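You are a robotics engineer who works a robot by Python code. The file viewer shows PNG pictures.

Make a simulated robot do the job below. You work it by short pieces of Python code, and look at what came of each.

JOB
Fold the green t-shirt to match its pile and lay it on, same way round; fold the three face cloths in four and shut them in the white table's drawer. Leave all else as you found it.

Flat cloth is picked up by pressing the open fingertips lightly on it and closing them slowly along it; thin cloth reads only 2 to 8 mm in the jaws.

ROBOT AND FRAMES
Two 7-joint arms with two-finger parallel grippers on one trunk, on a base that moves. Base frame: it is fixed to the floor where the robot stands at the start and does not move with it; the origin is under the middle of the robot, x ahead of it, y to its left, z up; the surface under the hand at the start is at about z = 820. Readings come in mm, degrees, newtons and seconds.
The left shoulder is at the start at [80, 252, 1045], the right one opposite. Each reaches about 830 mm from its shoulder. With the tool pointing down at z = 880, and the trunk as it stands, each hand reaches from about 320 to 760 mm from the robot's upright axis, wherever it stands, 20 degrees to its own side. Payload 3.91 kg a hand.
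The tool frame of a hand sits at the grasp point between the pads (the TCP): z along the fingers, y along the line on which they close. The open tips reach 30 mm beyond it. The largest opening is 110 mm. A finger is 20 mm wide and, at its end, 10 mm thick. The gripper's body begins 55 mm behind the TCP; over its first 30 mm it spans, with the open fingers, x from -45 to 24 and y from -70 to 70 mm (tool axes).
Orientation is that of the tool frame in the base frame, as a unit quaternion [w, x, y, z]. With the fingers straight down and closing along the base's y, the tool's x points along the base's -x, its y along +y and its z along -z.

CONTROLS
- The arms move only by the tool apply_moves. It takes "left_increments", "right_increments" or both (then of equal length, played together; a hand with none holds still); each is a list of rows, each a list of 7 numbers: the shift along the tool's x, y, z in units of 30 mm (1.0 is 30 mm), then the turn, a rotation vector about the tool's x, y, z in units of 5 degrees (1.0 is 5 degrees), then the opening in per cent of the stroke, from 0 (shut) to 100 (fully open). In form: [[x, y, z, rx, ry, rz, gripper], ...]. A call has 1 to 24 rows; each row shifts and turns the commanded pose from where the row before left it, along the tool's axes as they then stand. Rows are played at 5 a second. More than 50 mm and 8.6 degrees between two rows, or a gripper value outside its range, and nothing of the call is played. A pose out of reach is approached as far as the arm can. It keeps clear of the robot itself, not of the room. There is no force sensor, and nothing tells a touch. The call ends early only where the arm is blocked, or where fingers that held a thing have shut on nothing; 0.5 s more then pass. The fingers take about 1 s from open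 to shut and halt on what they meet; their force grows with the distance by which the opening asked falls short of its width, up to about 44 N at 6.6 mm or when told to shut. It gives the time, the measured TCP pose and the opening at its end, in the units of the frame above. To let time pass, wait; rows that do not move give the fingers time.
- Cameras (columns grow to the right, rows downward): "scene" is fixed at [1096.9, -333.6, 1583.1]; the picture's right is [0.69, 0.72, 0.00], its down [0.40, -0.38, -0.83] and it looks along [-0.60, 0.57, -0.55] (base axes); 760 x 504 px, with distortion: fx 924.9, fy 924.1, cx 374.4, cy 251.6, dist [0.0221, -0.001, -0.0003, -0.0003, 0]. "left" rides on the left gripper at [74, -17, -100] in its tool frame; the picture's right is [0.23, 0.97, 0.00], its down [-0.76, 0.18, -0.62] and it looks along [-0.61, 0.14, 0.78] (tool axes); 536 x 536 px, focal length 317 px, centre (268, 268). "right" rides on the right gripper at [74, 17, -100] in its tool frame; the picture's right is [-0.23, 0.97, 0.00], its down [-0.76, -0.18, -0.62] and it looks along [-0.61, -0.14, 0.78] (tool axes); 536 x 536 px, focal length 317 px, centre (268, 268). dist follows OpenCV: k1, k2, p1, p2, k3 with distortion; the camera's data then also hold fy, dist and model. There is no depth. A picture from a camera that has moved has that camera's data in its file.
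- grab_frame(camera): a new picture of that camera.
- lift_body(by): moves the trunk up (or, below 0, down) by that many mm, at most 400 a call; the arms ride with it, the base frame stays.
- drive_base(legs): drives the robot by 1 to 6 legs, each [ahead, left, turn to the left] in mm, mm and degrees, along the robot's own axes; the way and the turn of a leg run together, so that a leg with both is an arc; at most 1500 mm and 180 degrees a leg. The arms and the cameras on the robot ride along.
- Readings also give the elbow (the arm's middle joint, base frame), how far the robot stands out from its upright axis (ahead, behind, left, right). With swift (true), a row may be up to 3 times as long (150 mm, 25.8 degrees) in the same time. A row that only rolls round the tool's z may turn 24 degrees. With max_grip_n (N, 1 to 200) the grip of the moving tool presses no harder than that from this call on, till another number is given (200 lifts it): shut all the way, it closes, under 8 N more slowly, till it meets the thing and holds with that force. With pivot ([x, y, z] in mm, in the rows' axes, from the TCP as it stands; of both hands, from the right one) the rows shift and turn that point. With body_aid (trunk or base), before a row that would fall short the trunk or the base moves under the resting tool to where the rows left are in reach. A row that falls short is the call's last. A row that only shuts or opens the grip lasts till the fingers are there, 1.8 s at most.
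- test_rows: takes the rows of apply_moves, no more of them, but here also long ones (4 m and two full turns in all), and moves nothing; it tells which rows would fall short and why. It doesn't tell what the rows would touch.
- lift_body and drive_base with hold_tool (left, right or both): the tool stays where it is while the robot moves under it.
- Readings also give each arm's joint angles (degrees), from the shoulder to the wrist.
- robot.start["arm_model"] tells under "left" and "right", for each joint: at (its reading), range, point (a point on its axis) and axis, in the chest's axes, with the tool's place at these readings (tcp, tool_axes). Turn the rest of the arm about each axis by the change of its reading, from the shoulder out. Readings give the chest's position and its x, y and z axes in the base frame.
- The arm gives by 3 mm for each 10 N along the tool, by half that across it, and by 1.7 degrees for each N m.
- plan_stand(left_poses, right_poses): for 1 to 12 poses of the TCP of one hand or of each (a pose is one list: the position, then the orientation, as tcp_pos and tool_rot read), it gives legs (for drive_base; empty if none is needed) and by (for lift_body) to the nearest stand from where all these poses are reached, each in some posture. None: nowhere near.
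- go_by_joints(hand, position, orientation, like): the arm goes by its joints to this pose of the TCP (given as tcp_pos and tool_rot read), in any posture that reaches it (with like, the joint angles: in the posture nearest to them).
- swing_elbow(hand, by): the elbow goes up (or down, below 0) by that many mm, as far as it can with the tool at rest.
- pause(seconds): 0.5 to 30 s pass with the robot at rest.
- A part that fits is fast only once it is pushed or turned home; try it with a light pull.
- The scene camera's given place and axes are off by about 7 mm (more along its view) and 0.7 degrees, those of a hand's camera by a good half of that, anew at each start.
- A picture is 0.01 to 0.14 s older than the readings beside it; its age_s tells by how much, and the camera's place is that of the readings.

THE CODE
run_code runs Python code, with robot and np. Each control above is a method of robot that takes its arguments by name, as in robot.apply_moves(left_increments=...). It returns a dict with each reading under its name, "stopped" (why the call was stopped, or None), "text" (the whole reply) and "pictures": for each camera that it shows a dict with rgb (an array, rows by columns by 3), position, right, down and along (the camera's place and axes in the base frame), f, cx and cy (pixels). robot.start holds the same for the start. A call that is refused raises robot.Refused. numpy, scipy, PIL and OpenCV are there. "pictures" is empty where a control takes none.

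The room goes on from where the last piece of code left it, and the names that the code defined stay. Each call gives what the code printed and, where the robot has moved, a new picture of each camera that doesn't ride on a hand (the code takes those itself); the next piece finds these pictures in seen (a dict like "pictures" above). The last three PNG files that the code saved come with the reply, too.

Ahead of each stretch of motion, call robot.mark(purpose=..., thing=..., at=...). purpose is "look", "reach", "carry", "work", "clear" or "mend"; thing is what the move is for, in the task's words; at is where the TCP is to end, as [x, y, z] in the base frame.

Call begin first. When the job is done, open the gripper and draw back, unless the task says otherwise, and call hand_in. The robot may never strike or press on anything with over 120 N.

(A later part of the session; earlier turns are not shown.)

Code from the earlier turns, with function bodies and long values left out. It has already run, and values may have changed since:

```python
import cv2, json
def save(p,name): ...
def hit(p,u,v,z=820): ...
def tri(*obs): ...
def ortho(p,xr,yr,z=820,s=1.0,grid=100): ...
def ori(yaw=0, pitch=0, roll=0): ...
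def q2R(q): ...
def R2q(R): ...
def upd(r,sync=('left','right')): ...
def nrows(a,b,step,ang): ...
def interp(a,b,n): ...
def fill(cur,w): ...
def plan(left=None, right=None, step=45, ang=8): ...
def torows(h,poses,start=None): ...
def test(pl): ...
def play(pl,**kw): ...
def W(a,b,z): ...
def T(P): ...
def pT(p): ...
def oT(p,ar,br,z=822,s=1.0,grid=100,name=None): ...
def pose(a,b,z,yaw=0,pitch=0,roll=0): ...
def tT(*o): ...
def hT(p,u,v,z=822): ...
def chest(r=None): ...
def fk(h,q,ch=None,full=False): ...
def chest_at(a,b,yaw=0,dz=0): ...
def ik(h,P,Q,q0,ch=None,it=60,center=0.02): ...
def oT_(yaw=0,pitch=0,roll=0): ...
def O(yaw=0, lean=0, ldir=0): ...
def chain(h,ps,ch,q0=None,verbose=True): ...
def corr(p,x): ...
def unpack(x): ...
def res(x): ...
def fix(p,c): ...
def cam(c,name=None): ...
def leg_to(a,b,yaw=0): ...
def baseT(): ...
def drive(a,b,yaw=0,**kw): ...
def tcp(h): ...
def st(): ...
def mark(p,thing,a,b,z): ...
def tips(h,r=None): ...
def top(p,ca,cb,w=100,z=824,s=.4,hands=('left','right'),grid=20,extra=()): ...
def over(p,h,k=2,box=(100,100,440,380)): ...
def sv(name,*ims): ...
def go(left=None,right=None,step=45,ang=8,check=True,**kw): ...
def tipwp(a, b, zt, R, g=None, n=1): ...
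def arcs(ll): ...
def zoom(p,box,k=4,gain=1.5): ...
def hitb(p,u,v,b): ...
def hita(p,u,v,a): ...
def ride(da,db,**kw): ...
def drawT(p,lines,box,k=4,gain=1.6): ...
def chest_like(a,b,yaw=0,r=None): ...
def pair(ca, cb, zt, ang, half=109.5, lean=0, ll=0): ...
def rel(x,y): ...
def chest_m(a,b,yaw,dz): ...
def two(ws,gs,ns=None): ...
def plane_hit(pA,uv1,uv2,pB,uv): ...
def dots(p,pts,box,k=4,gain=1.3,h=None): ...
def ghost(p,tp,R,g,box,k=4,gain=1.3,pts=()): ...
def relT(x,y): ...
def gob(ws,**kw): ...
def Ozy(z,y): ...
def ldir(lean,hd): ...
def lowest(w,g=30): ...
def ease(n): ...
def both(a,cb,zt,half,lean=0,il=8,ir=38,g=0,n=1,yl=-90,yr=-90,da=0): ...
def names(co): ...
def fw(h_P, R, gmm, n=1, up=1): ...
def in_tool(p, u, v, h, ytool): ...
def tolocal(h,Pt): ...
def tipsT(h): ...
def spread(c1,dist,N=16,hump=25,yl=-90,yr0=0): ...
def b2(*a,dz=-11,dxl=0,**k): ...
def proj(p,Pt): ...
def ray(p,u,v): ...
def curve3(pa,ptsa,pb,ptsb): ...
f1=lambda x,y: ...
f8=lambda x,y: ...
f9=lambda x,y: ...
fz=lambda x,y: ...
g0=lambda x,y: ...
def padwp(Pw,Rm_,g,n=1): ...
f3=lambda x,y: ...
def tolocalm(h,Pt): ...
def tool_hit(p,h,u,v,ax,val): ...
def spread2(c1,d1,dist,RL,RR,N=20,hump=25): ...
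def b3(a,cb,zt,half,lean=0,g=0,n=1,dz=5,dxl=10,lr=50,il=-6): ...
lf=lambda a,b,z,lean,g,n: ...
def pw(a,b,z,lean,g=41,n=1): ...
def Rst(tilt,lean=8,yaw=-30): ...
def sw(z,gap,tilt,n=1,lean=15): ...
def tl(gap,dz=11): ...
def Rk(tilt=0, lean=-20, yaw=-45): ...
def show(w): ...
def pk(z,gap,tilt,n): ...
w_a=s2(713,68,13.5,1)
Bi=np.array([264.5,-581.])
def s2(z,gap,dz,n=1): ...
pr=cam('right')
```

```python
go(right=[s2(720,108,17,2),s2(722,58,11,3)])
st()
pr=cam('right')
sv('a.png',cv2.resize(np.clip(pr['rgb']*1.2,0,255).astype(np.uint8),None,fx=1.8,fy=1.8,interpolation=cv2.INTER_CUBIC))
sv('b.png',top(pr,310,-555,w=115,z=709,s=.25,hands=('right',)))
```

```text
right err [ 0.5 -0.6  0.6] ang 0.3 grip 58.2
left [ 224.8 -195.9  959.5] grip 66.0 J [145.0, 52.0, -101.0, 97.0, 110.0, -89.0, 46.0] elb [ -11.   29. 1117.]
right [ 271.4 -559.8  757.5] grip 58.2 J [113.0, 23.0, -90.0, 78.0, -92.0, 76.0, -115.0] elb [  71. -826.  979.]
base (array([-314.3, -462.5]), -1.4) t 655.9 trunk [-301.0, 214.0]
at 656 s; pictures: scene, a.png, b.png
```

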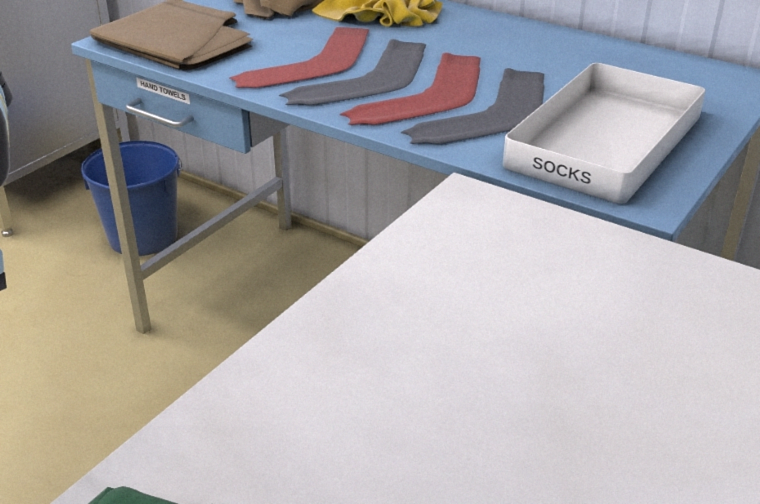

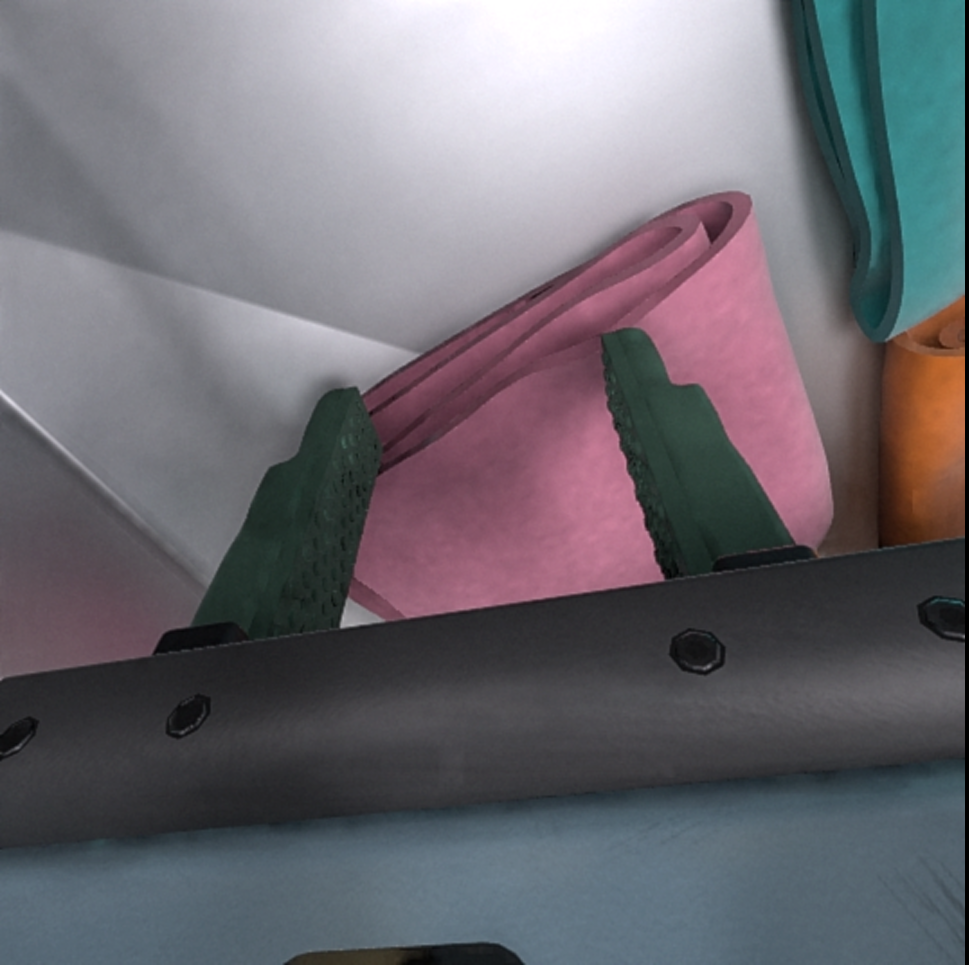

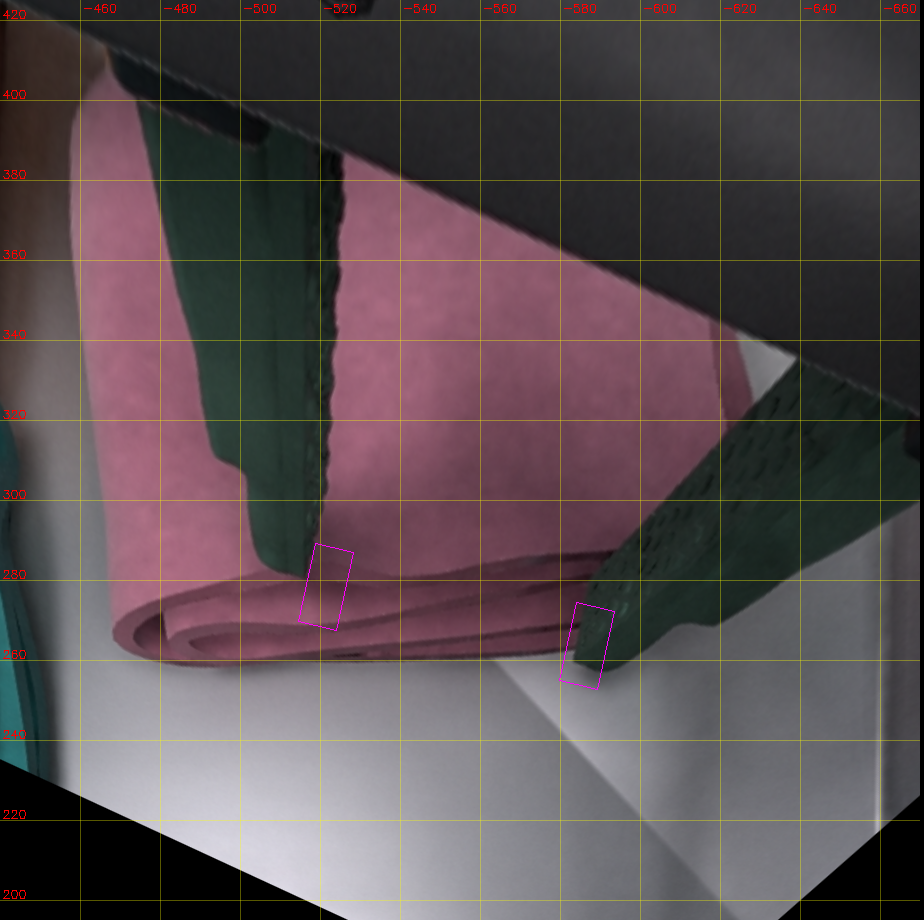

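```python
Bi=np.array([265.,-581.])
def s2(z,gap,dz,n=1): return fw((Bi[0],Bi[1],z),Rst(tl(gap,dz),10,-8),gap,n,up=-1)
show(s2(703.6,56,11)); show(s2(703.6,96,11))
go(right=[s2(714,56,11,1),s2(703.6,56,11,3)])
go(right=[s2(703.6,76,11,4),s2(703.6,96,11,4)])
st()
pr=cam('right')
sv('a.png',cv2.resize(np.clip(pr['rgb']*1.2,0,255).astype(np.uint8),None,fx=1.8,fy=1.8,interpolation=cv2.INTER_CUBIC))
sv('b.png',top(pr,310,-545,w=115,z=709,s=.25,hands=('right',)))
```

```text
TCP [ 274. -560.  738.] -y [ 265.  -581.   703.6] +y [ 274.5 -526.9  714.4] body [(np.float64(246.0), np.float64(-637.0), np.float64(782.0)), (np.float64(270.0), np.float64(-502.0), np.float64(809.0)), (np.float64(314.0), np.float64(-646.0), np.float64(770.0)), (np.float64(338.0), np.float64(-511.0), np.float64(797.0))] cam [ 219. -556.  851.]
TCP [ 277. -538.  738.] -y [ 265.  -581.   703.6] +y [ 280.2 -486.8  714.4] body [(np.float64(251.0), np.float64(-611.0), np.float64(788.0)), (np.float64(273.0), np.float64(-474.0), np.float64(804.0)), (np.float64(319.0), np.float64(-620.0), np.float64(776.0)), (np.float64(341.0), np.float64(-483.0), np.float64(792.0))] cam [ 223. -525.  851.]
right err [ 0.4 -0.6  2.6] ang 0.3 grip 55.2
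right err [ 1.  -1.   2.2] ang 0.3 grip 96.3
left [ 224.6 -195.9  959.6] grip 66.0 J [145.0, 52.0, -101.0, 97.0, 110.0, -89.0, 46.0] elb [ -11.   29. 1117.]
right [ 278.  -539.2  740.6] grip 96.3 J [112.0, 14.0, -90.0, 63.0, -87.0, 82.0, -124.0] elb [  84. -774.  972.]
base (array([-314.3, -462.5]), -1.4) t 659.3 trunk [-301.0, 214.0]
at 659 s; pictures: scene, a.png, b.png
```

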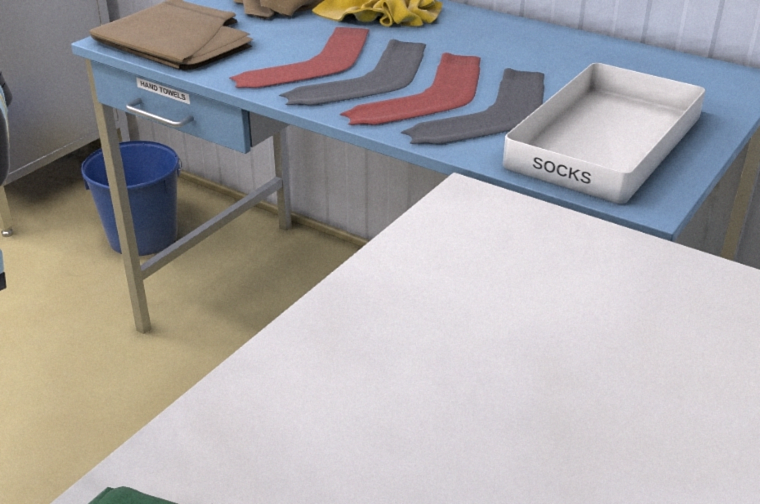

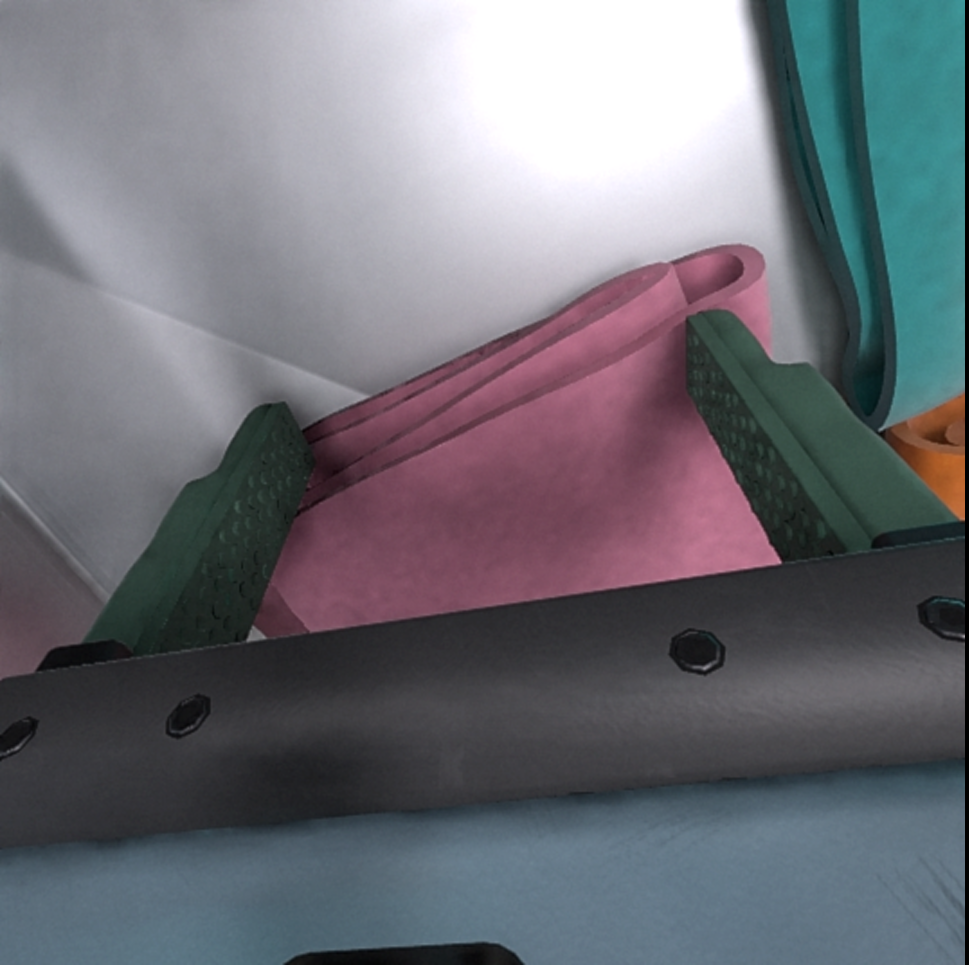

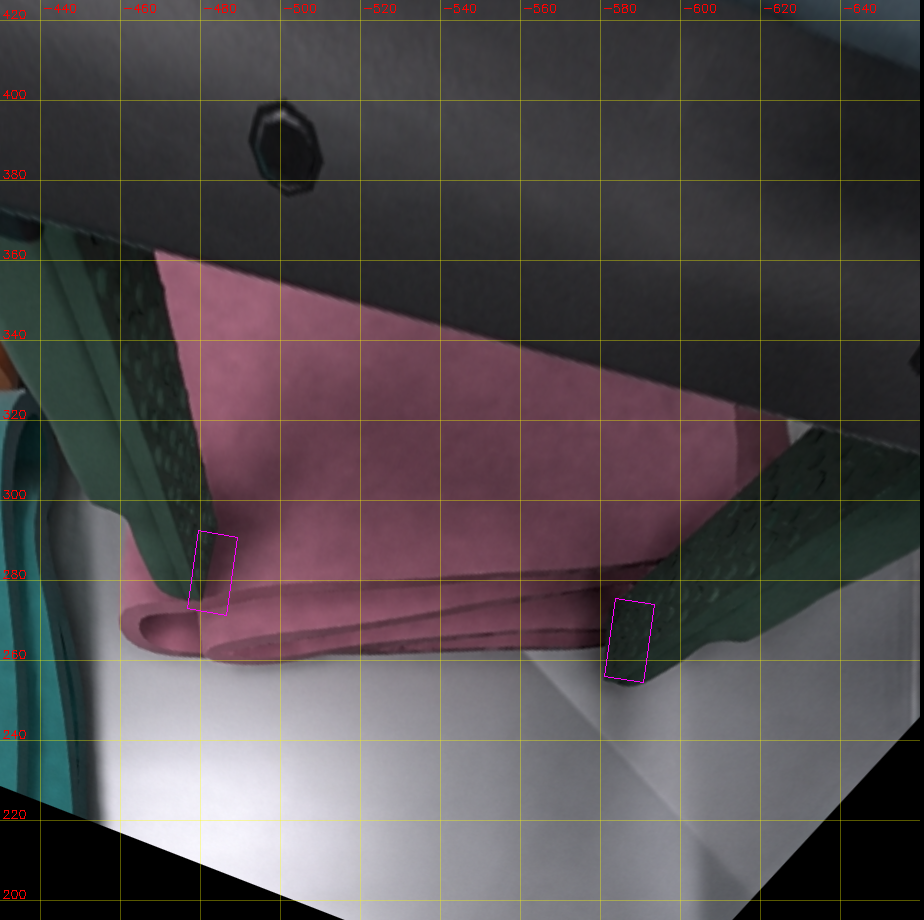

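```python
Bp=(310,-603)
def pk(z,gap,tilt,n,lean=-28,yaw=-45): return fw((Bp[0],Bp[1],z),Rk(tilt,lean,yaw),gap,n,up=1)
show(pk(714,50,-11,1)); show(pk(714,10,-12,1))
show(fw((316,-594,765),Rk(-12,-28,-45),10,1,up=1))
path=[s2(722,90,14,2),pk(732,50,-11,3)]
test(plan(right=path+[pk(714,50,-11,1),pk(714,10,-12,1)]))
go(right=path)
st()
pr=cam('right')
sv('a.png',cv2.resize(np.clip(pr['rgb']*1.2,0,255).astype(np.uint8),None,fx=1.8,fy=1.8,interpolation=cv2.INTER_CUBIC))
sv('b.png',top(pr,300,-580,w=95,z=708,s=.22,hands=('right',)))
```

```text
TCP [ 280. -616.  736.] -y [ 278.5 -640.9  705.6] +y [ 310. -603.  714.] body [(np.float64(196.0), np.float64(-644.0), np.float64(760.0)), (np.float64(284.0), np.float64(-538.0), np.float64(784.0)), (np.float64(239.0), np.float64(-687.0), np.float64(793.0)), (np.float64(327.0), np.float64(-581.0), np.float64(816.0))] cam [ 199. -538.  791.]
TCP [ 293. -601.  739.] -y [ 303.8 -610.6  712.2] +y [ 310. -603.  714.] body [(np.float64(208.0), np.float64(-630.0), np.float64(762.0)), (np.float64(295.0), np.float64(-523.0), np.float64(788.0)), (np.float64(251.0), np.float64(-673.0), np.float64(795.0)), (np.float64(338.0), np.float64(-567.0), np.float64(820.0))] cam [ 210. -525.  794.]
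TCP [ 299. -592.  790.] -y [ 309.8 -601.6  763.2] +y [ 316. -594.  765.] body [(np.float64(214.0), np.float64(-621.0), np.float64(813.0)), (np.float64(301.0), np.float64(-514.0), np.float64(839.0)), (np.float64(257.0), np.float64(-664.0), np.float64(846.0)), (np.float64(344.0), np.float64(-558.0), np.float64(871.0))] cam [ 216. -516.  845.]
every row is in reach
right err [ 0.6 -0.4  0.9] ang 0.2 grip 50.4
left [ 224.9 -195.8  959.4] grip 66.0 J [145.0, 52.0, -101.0, 97.0, 110.0, -89.0, 46.0] elb [ -11.   29. 1116.]
right [ 280.9 -616.8  754.7] grip 50.4 J [117.0, 27.0, -102.0, 97.0, -128.0, 79.0, -60.0] elb [  65. -850.  999.]
base (array([-314.3, -462.5]), -1.4) t 661.6 trunk [-301.0, 214.0]
at 662 s; pictures: scene, a.png, b.png
```

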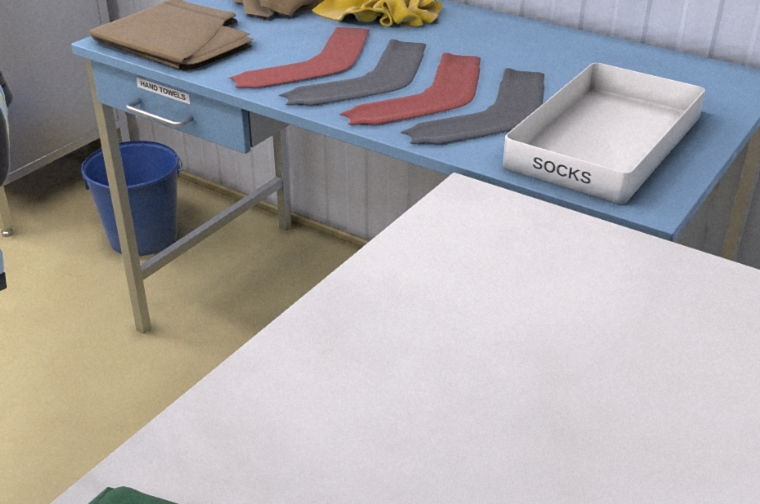

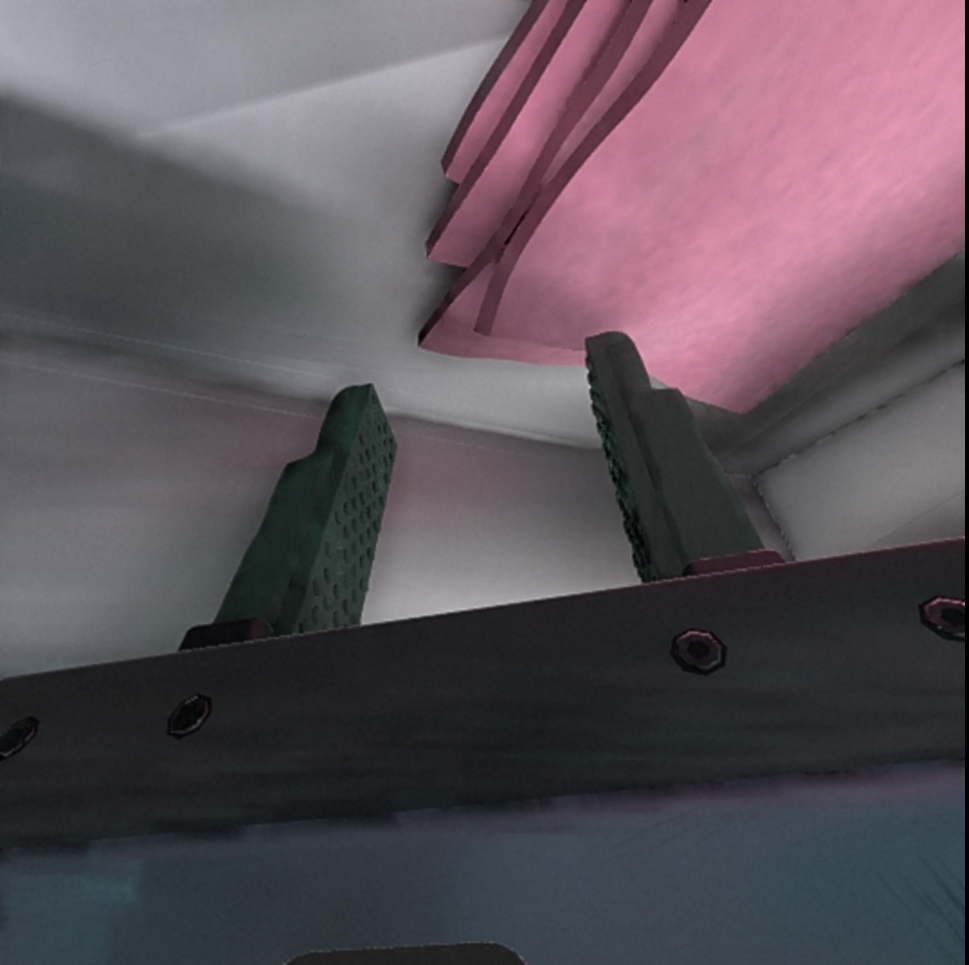

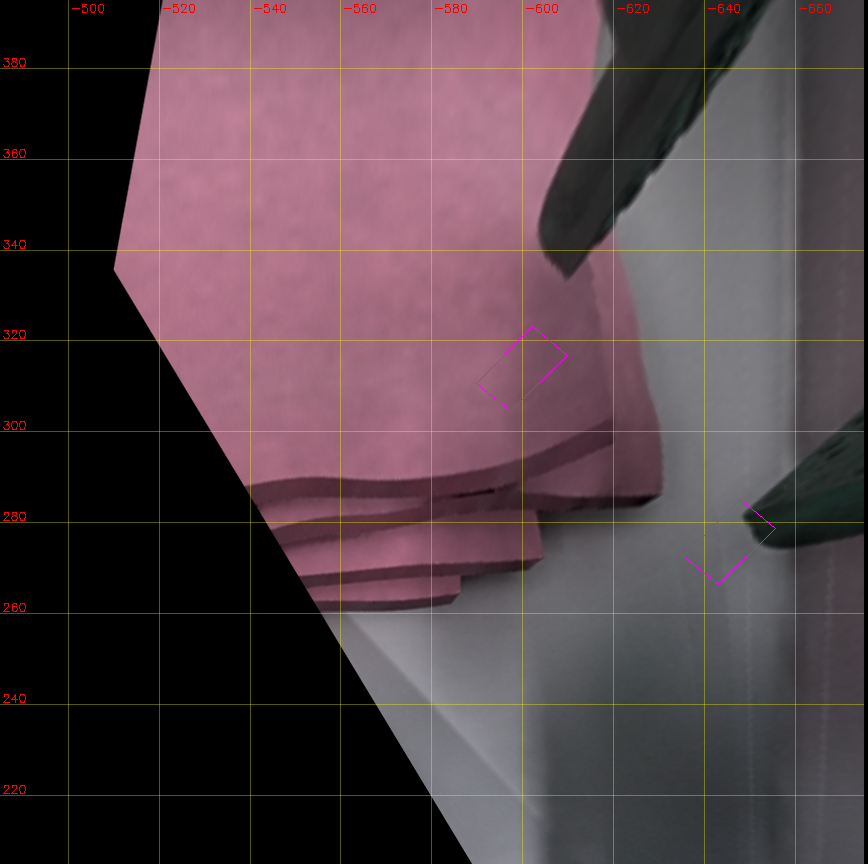

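```python
Bp=(310,-601)
def pk(z,gap,tilt,n,lean=-26,yaw=-50): return fw((Bp[0],Bp[1],z),Rk(tilt,lean,yaw),gap,n,up=1)
def rimgap(w):
    P,R=w[0],w[1]; q=np.array([T(P+R@np.array([x,-70,-55])) for x in np.linspace(24,-45,24)])
    return np.round(min(np.hypot(max(0,p[1]+666),max(0,p[2]-780)) for p in q),1)
for w in (pk(713,46,-10,1),pk(713,26,-12,1),pk(714,8,-12,1)): show(w); print(rimgap(w))
go(right=[pk(713,46,-10,4),pk(713,36,-11,2),pk(713,24,-12,3)])
st()
pr=cam('right')
sv('a.png',zoom(pr,(150,70,410,300),4,1.5))
```

```text
TCP [ 281. -610.  736.] -y [ 277.5 -632.8  705.8] +y [ 310. -601.  713.] body [(np.float64(196.0), np.float64(-630.0), np.float64(763.0)), (np.float64(294.0), np.float64(-533.0), np.float64(785.0)), (np.float64(235.0), np.float64(-678.0), np.float64(793.0)), (np.float64(334.0), np.float64(-581.0), np.float64(815.0))] cam [ 210. -526.  795.]
5.1
TCP [ 288. -604.  737.] -y [ 292.  -619.2  708.1] +y [ 310. -601.  713.] body [(np.float64(202.0), np.float64(-626.0), np.float64(762.0)), (np.float64(299.0), np.float64(-528.0), np.float64(788.0)), (np.float64(242.0), np.float64(-673.0), np.float64(792.0)), (np.float64(338.0), np.float64(-576.0), np.float64(818.0))] cam [ 213. -522.  796.]
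6.1
TCP [ 294. -598.  740.] -y [ 304.5 -606.6  712.5] +y [ 310. -601.  714.] body [(np.float64(208.0), np.float64(-620.0), np.float64(764.0)), (np.float64(305.0), np.float64(-522.0), np.float64(791.0)), (np.float64(248.0), np.float64(-667.0), np.float64(795.0)), (np.float64(345.0), np.float64(-569.0), np.float64(821.0))] cam [ 220. -516.  798.]
11.8
right err [ 0.5 -0.9  1.4] ang 0.2 grip 22.2
left [ 224.7 -195.9  959.5] grip 66.0 J [145.0, 52.0, -101.0, 97.0, 110.0, -89.0, 46.0] elb [ -11.   29. 1116.]
right [ 288.9 -604.5  738.5] grip 22.2 J [115.0, 24.0, -101.0, 92.0, -128.0, 79.0, -58.0] elb [  70. -832.  987.]
base (array([-314.3, -462.5]), -1.4) t 663.8 trunk [-301.0, 214.0]
at 664 s; pictures: scene, a.png
```

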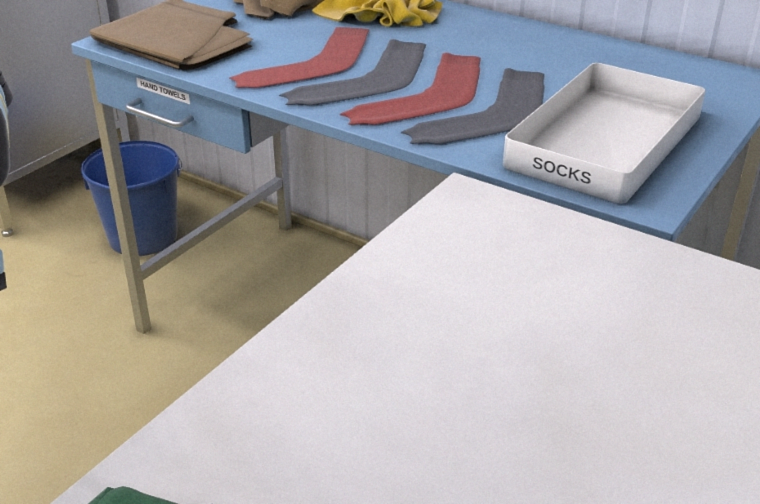

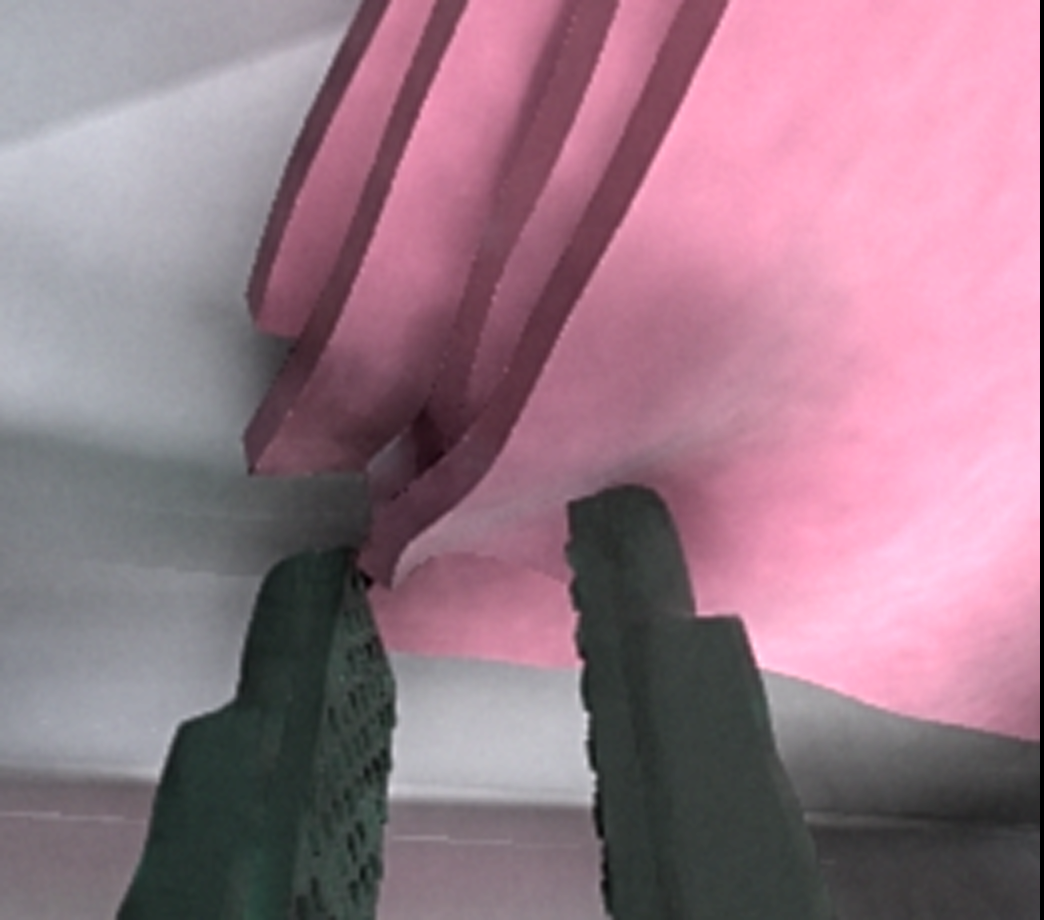

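```python
go(right=[pk(712.5,14,-14,2),pk(713,0,-14,2),pk(713,0,-14,2)])
st()
pr=cam('right'); z0=zoom(pr,(150,70,410,300),3,1.5)
go(right=[fw((312,-599,735),Rk(-12,-26,-50),0,3,up=1)])
st()
pr=cam('right')
sv('a.png',z0,zoom(pr,(150,40,410,270),3,1.5))
```

```text
right err [ 0.3 -1.4  0.9] ang 0.1 grip 6.3
left [ 224.7 -195.8  959.5] grip 66.0 J [145.0, 52.0, -101.0, 97.0, 110.0, -89.0, 46.0] elb [ -11.   29. 1116.]
right [ 296.2 -597.4  740.1] grip 6.3 J [115.0, 24.0, -101.0, 91.0, -129.0, 77.0, -58.0] elb [  71. -829.  986.]
base (array([-314.3, -462.5]), -1.4) t 665.1 trunk [-301.0, 214.0]
right err [ 0.6 -1.6  1. ] ang 0.3 grip 3.6
left [ 224.8 -195.9  959.4] grip 66.0 J [145.0, 52.0, -101.0, 97.0, 110.0, -89.0, 46.0] elb [ -11.   29. 1116.]
right [ 299.1 -594.9  762.4] grip 3.6 J [117.0, 23.0, -100.0, 90.0, -125.0, 80.0, -60.0] elb [  75. -824.  998.]
base (array([-314.3, -462.5]), -1.4) t 666.3 trunk [-301.0, 214.0]
at 666 s; pictures: scene, a.png
```

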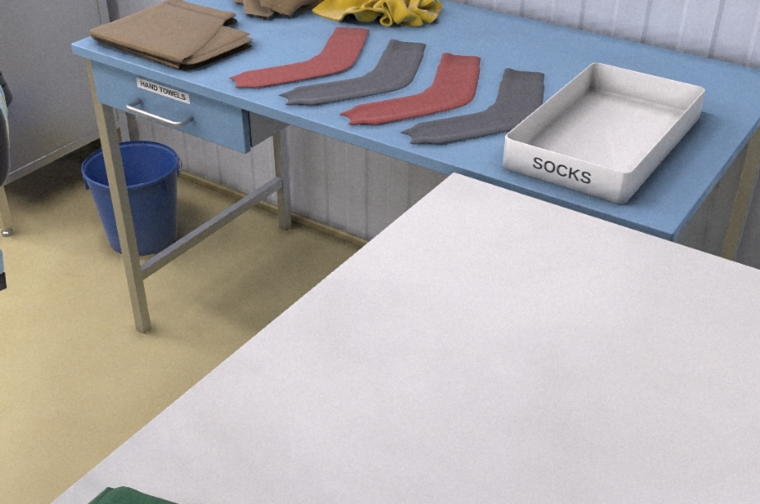

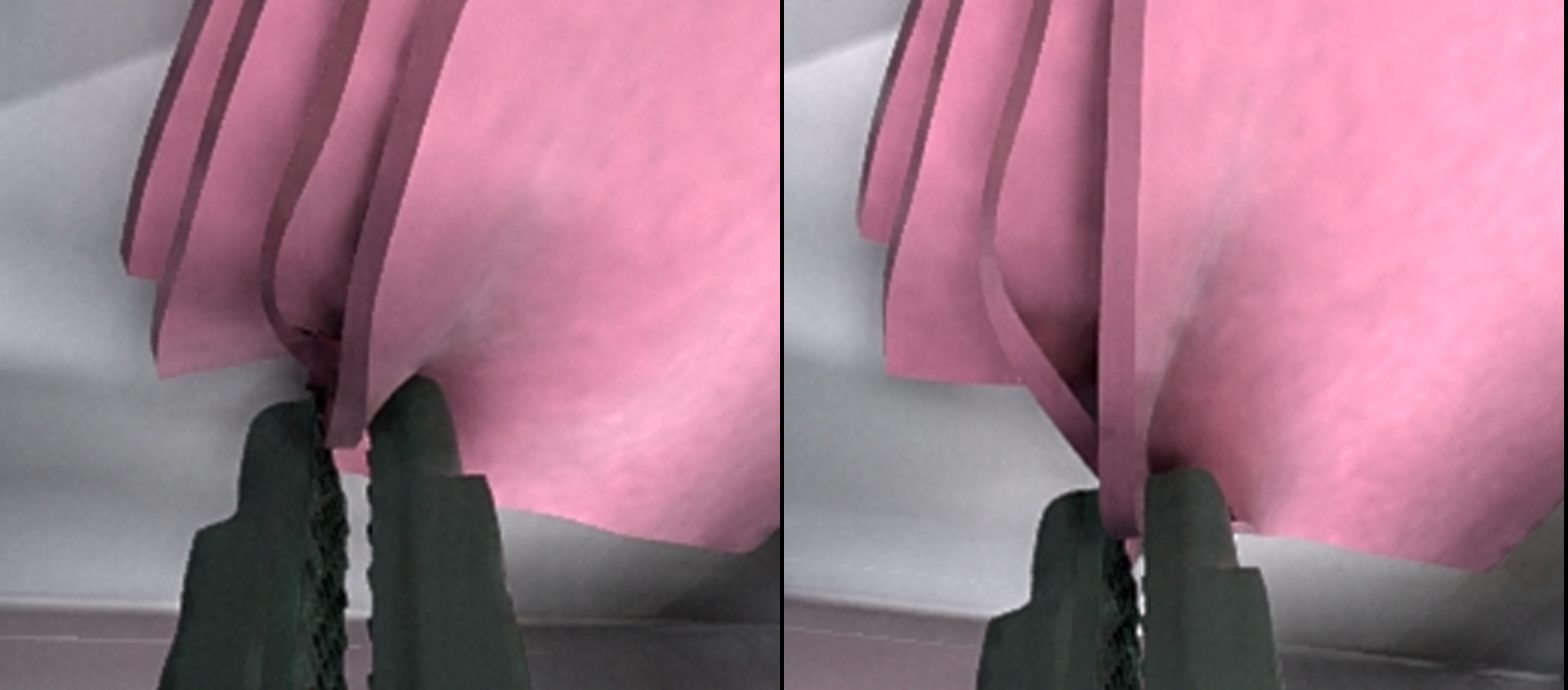

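```python
go(right=[fw((313,-592,762),Rk(-10,-26,-50),0,3,up=1),fw((295,-578,762),Rk(-8,-24,-54),0,4,up=1),fw((290,-580,742),Rk(-6,-24,-55),0,3,up=1)])
st()
pr=cam('right')
sv('a.png',cv2.resize(np.clip(pr['rgb']*1.2,0,255).astype(np.uint8),None,fx=1.8,fy=1.8,interpolation=cv2.INTER_CUBIC))
sv('b.png',top(pr,290,-570,w=95,z=706,s=.22,hands=('right',)))
```

```text
right err [ 1.  -1.2  0.6] ang 0.2 grip 3.6
left [ 224.9 -196.   959.4] grip 66.0 J [145.0, 52.0, -101.0, 97.0, 110.0, -89.0, 46.0] elb [ -11.   29. 1116.]
right [ 281.2 -573.2  769.9] grip 3.6 J [117.0, 17.0, -98.0, 86.0, -119.0, 89.0, -55.0] elb [  85. -792. 1000.]
base (array([-314.3, -462.5]), -1.4) t 668.6 trunk [-301.0, 214.0]
at 669 s; pictures: scene, a.png, b.png
```

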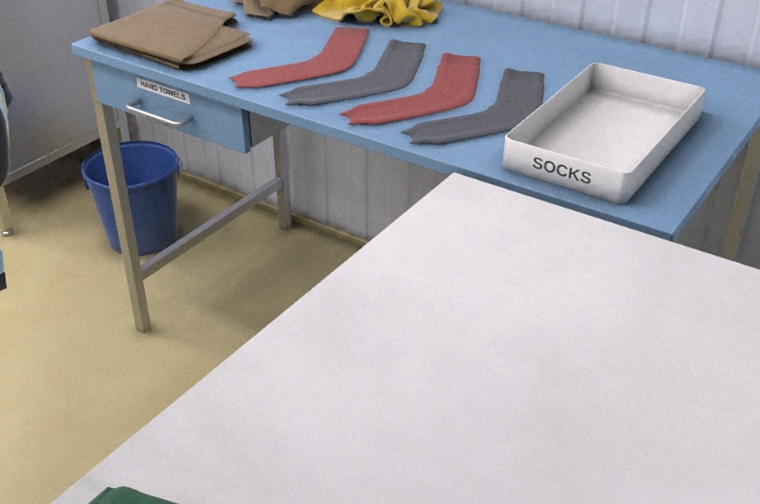

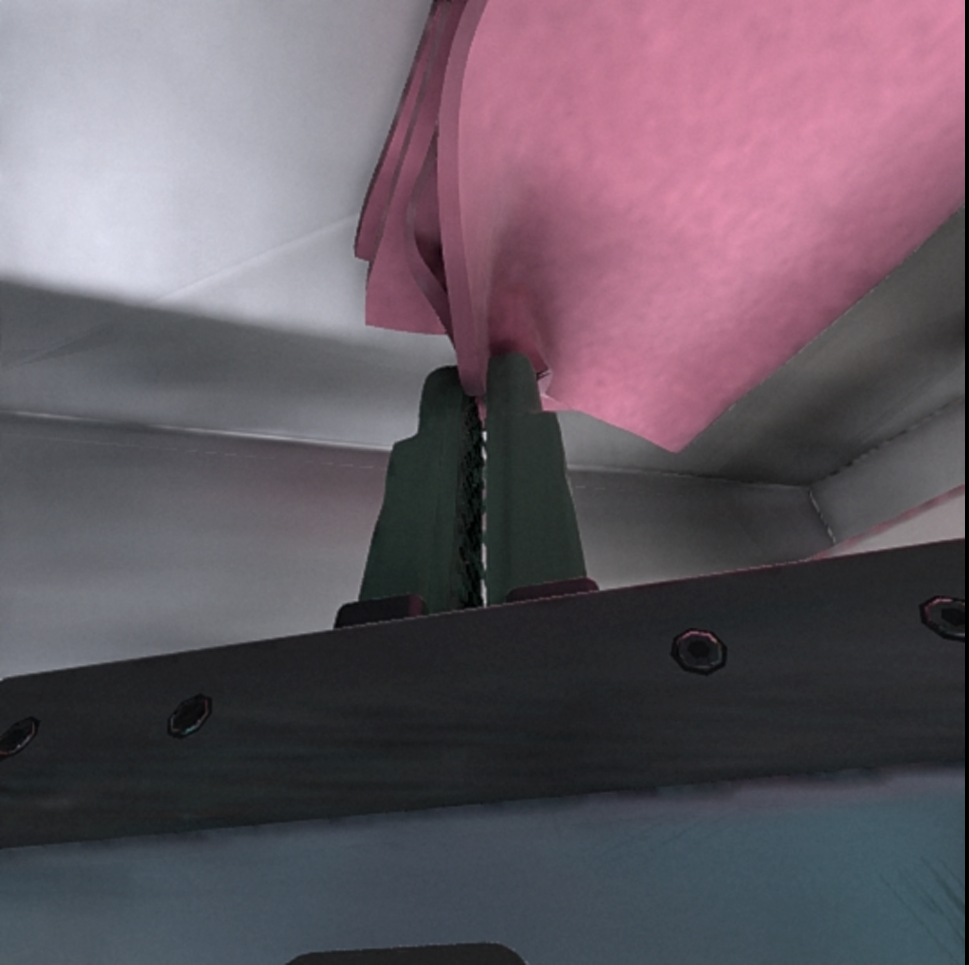

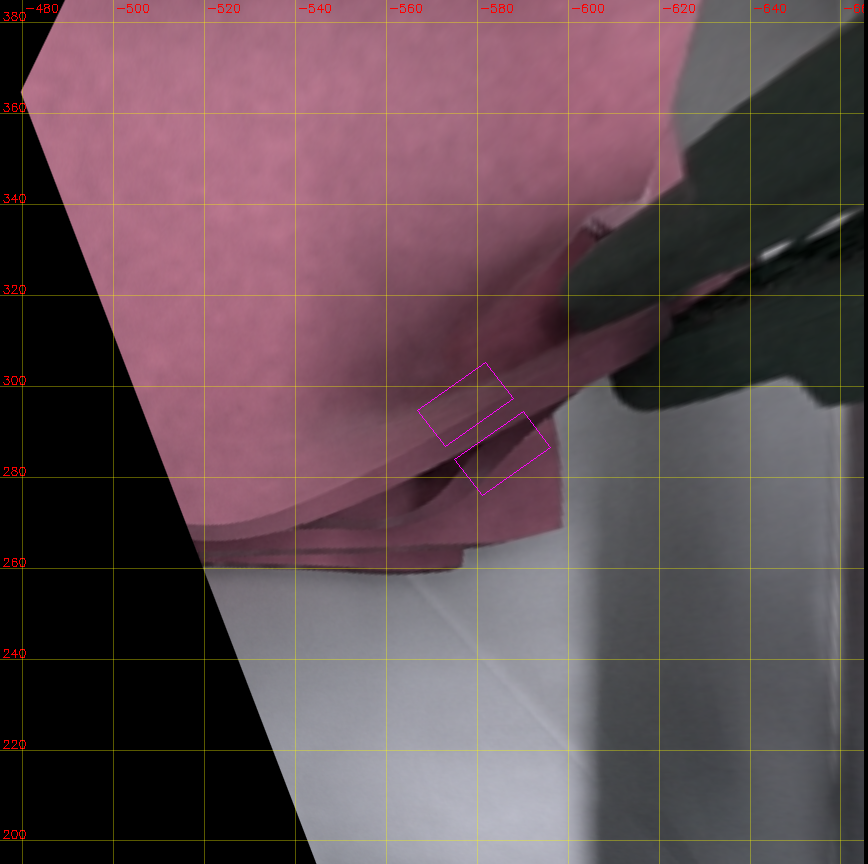

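```python
mark('clear','pink face cloth',235,-560,850)
go(right=[fw((287,-580,729),Rk(-4,-24,-55),0,2,up=1),fw((287,-580,731),Rk(0,-24,-55),36,3,up=1),fw((282,-572,762),Rk(0,-20,-55),50,2,up=1),tipwp(235,-560,820,O(-40,6,0),80,2)])
st()
pr=cam('right')
sv('a.png',cv2.resize(np.clip(pr['rgb']*1.1,0,255).astype(np.uint8),None,fx=1.8,fy=1.8,interpolation=cv2.INTER_CUBIC))
sv('b.png',top(pr,320,-540,w=120,z=711,s=.27,hands=()))
```

```text
right err [ 0.2 -1.1  0.7] ang 0.3 grip 87.6
left [ 224.8 -195.7  959.3] grip 66.0 J [145.0, 52.0, -101.0, 97.0, 110.0, -89.0, 46.0] elb [ -11.   29. 1116.]
right [ 231.8 -561.1  850.5] grip 87.6 J [120.0, 25.0, -86.0, 95.0, -98.0, 91.0, -71.0] elb [  72. -837. 1024.]
base (array([-314.3, -462.5]), -1.4) t 671.3 trunk [-301.0, 214.0]
at 671 s; pictures: scene, a.png, b.png
```

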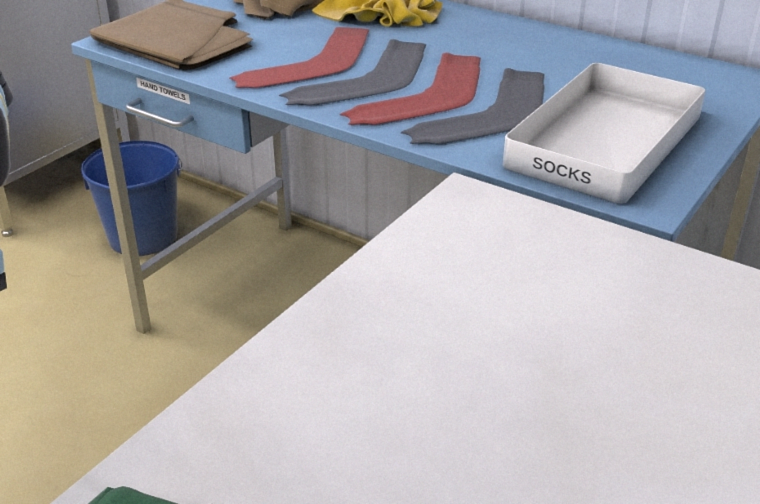

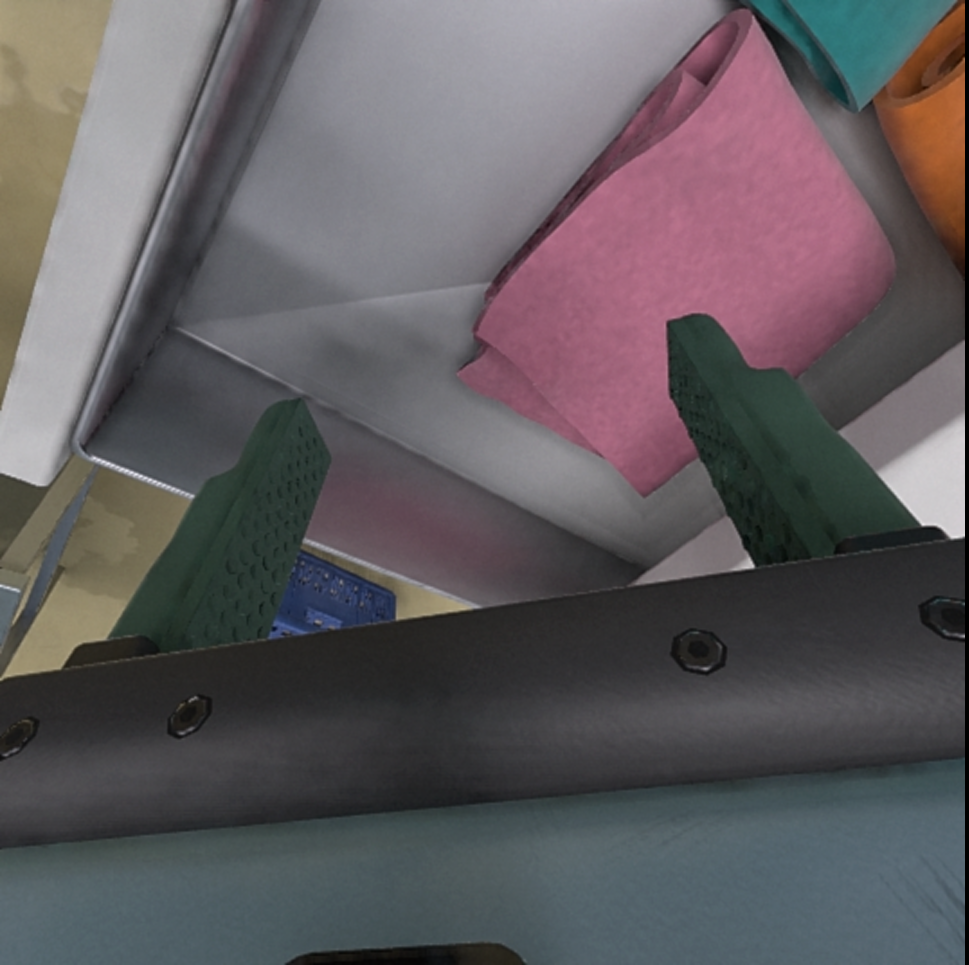

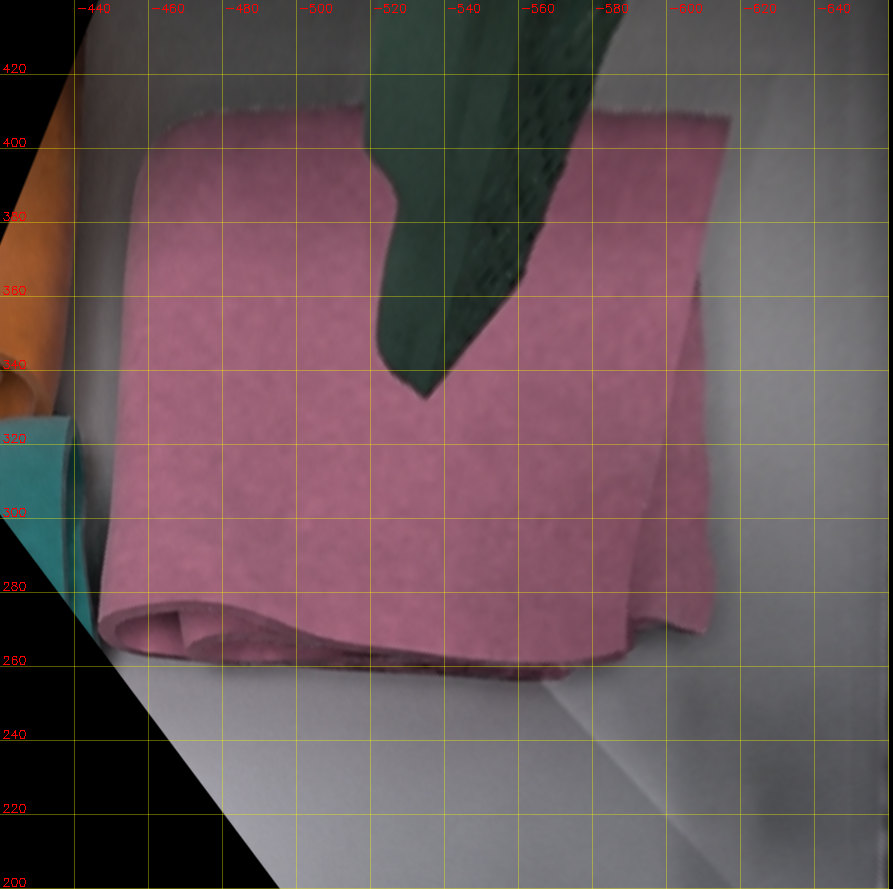

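```python
sv('a.png',zoom(pr,(235,130,355,270),7,1.5))
pl_=cam('left')
sv('b.png',cv2.resize(pl_['rgb'],None,fx=1.6,fy=1.6,interpolation=cv2.INTER_CUBIC))
for nm,(u,v,z) in dict(panel_in=(45,483,793),panel_in2=(222,5,793),panel_out=(110,5,793)).items(): print(nm,hT(pr,u/1.8,v/1.8,z))
import linecache
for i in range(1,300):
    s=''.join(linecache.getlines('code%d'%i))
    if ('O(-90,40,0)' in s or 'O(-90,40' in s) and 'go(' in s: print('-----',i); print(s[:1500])
```

```text
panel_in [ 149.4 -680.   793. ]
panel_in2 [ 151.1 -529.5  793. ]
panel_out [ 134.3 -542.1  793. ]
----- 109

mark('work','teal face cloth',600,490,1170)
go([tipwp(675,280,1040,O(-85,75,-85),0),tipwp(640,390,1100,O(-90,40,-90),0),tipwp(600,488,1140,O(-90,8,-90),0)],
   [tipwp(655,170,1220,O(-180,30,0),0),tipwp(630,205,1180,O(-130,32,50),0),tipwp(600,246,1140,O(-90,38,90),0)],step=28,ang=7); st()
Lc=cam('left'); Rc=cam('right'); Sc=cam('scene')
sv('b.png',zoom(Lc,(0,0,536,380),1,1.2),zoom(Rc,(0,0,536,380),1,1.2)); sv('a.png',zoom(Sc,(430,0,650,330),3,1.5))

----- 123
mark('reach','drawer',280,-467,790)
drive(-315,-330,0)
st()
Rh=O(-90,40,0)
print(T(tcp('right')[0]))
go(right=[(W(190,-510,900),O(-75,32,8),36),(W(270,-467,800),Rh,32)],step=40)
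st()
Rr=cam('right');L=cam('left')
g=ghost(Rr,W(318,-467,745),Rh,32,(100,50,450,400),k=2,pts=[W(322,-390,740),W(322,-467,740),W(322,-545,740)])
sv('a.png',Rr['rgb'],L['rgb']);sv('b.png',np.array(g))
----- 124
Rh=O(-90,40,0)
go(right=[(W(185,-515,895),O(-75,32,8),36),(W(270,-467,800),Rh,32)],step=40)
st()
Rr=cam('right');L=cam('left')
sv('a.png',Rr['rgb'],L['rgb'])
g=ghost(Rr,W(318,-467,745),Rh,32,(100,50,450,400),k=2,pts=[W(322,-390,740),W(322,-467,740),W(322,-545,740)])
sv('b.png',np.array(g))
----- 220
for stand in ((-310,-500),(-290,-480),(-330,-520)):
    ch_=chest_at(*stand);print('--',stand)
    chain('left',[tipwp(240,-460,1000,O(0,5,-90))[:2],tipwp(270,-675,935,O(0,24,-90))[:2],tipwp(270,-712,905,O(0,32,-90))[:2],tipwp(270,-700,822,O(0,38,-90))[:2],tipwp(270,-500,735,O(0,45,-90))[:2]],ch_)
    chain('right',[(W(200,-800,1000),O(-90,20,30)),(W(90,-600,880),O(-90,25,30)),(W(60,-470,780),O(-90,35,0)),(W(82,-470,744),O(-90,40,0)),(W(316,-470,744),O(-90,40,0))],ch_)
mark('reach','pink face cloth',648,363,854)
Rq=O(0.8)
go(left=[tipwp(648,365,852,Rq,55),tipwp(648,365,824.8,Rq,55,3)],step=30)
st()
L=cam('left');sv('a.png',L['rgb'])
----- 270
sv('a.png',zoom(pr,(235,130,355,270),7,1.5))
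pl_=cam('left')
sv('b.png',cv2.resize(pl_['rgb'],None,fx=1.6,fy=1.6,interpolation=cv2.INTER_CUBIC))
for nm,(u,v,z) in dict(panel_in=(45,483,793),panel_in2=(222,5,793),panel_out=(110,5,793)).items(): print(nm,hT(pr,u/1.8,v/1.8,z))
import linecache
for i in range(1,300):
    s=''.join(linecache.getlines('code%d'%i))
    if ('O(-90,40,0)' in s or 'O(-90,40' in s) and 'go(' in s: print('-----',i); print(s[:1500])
at 671 s; pictures: a.png, b.png
```

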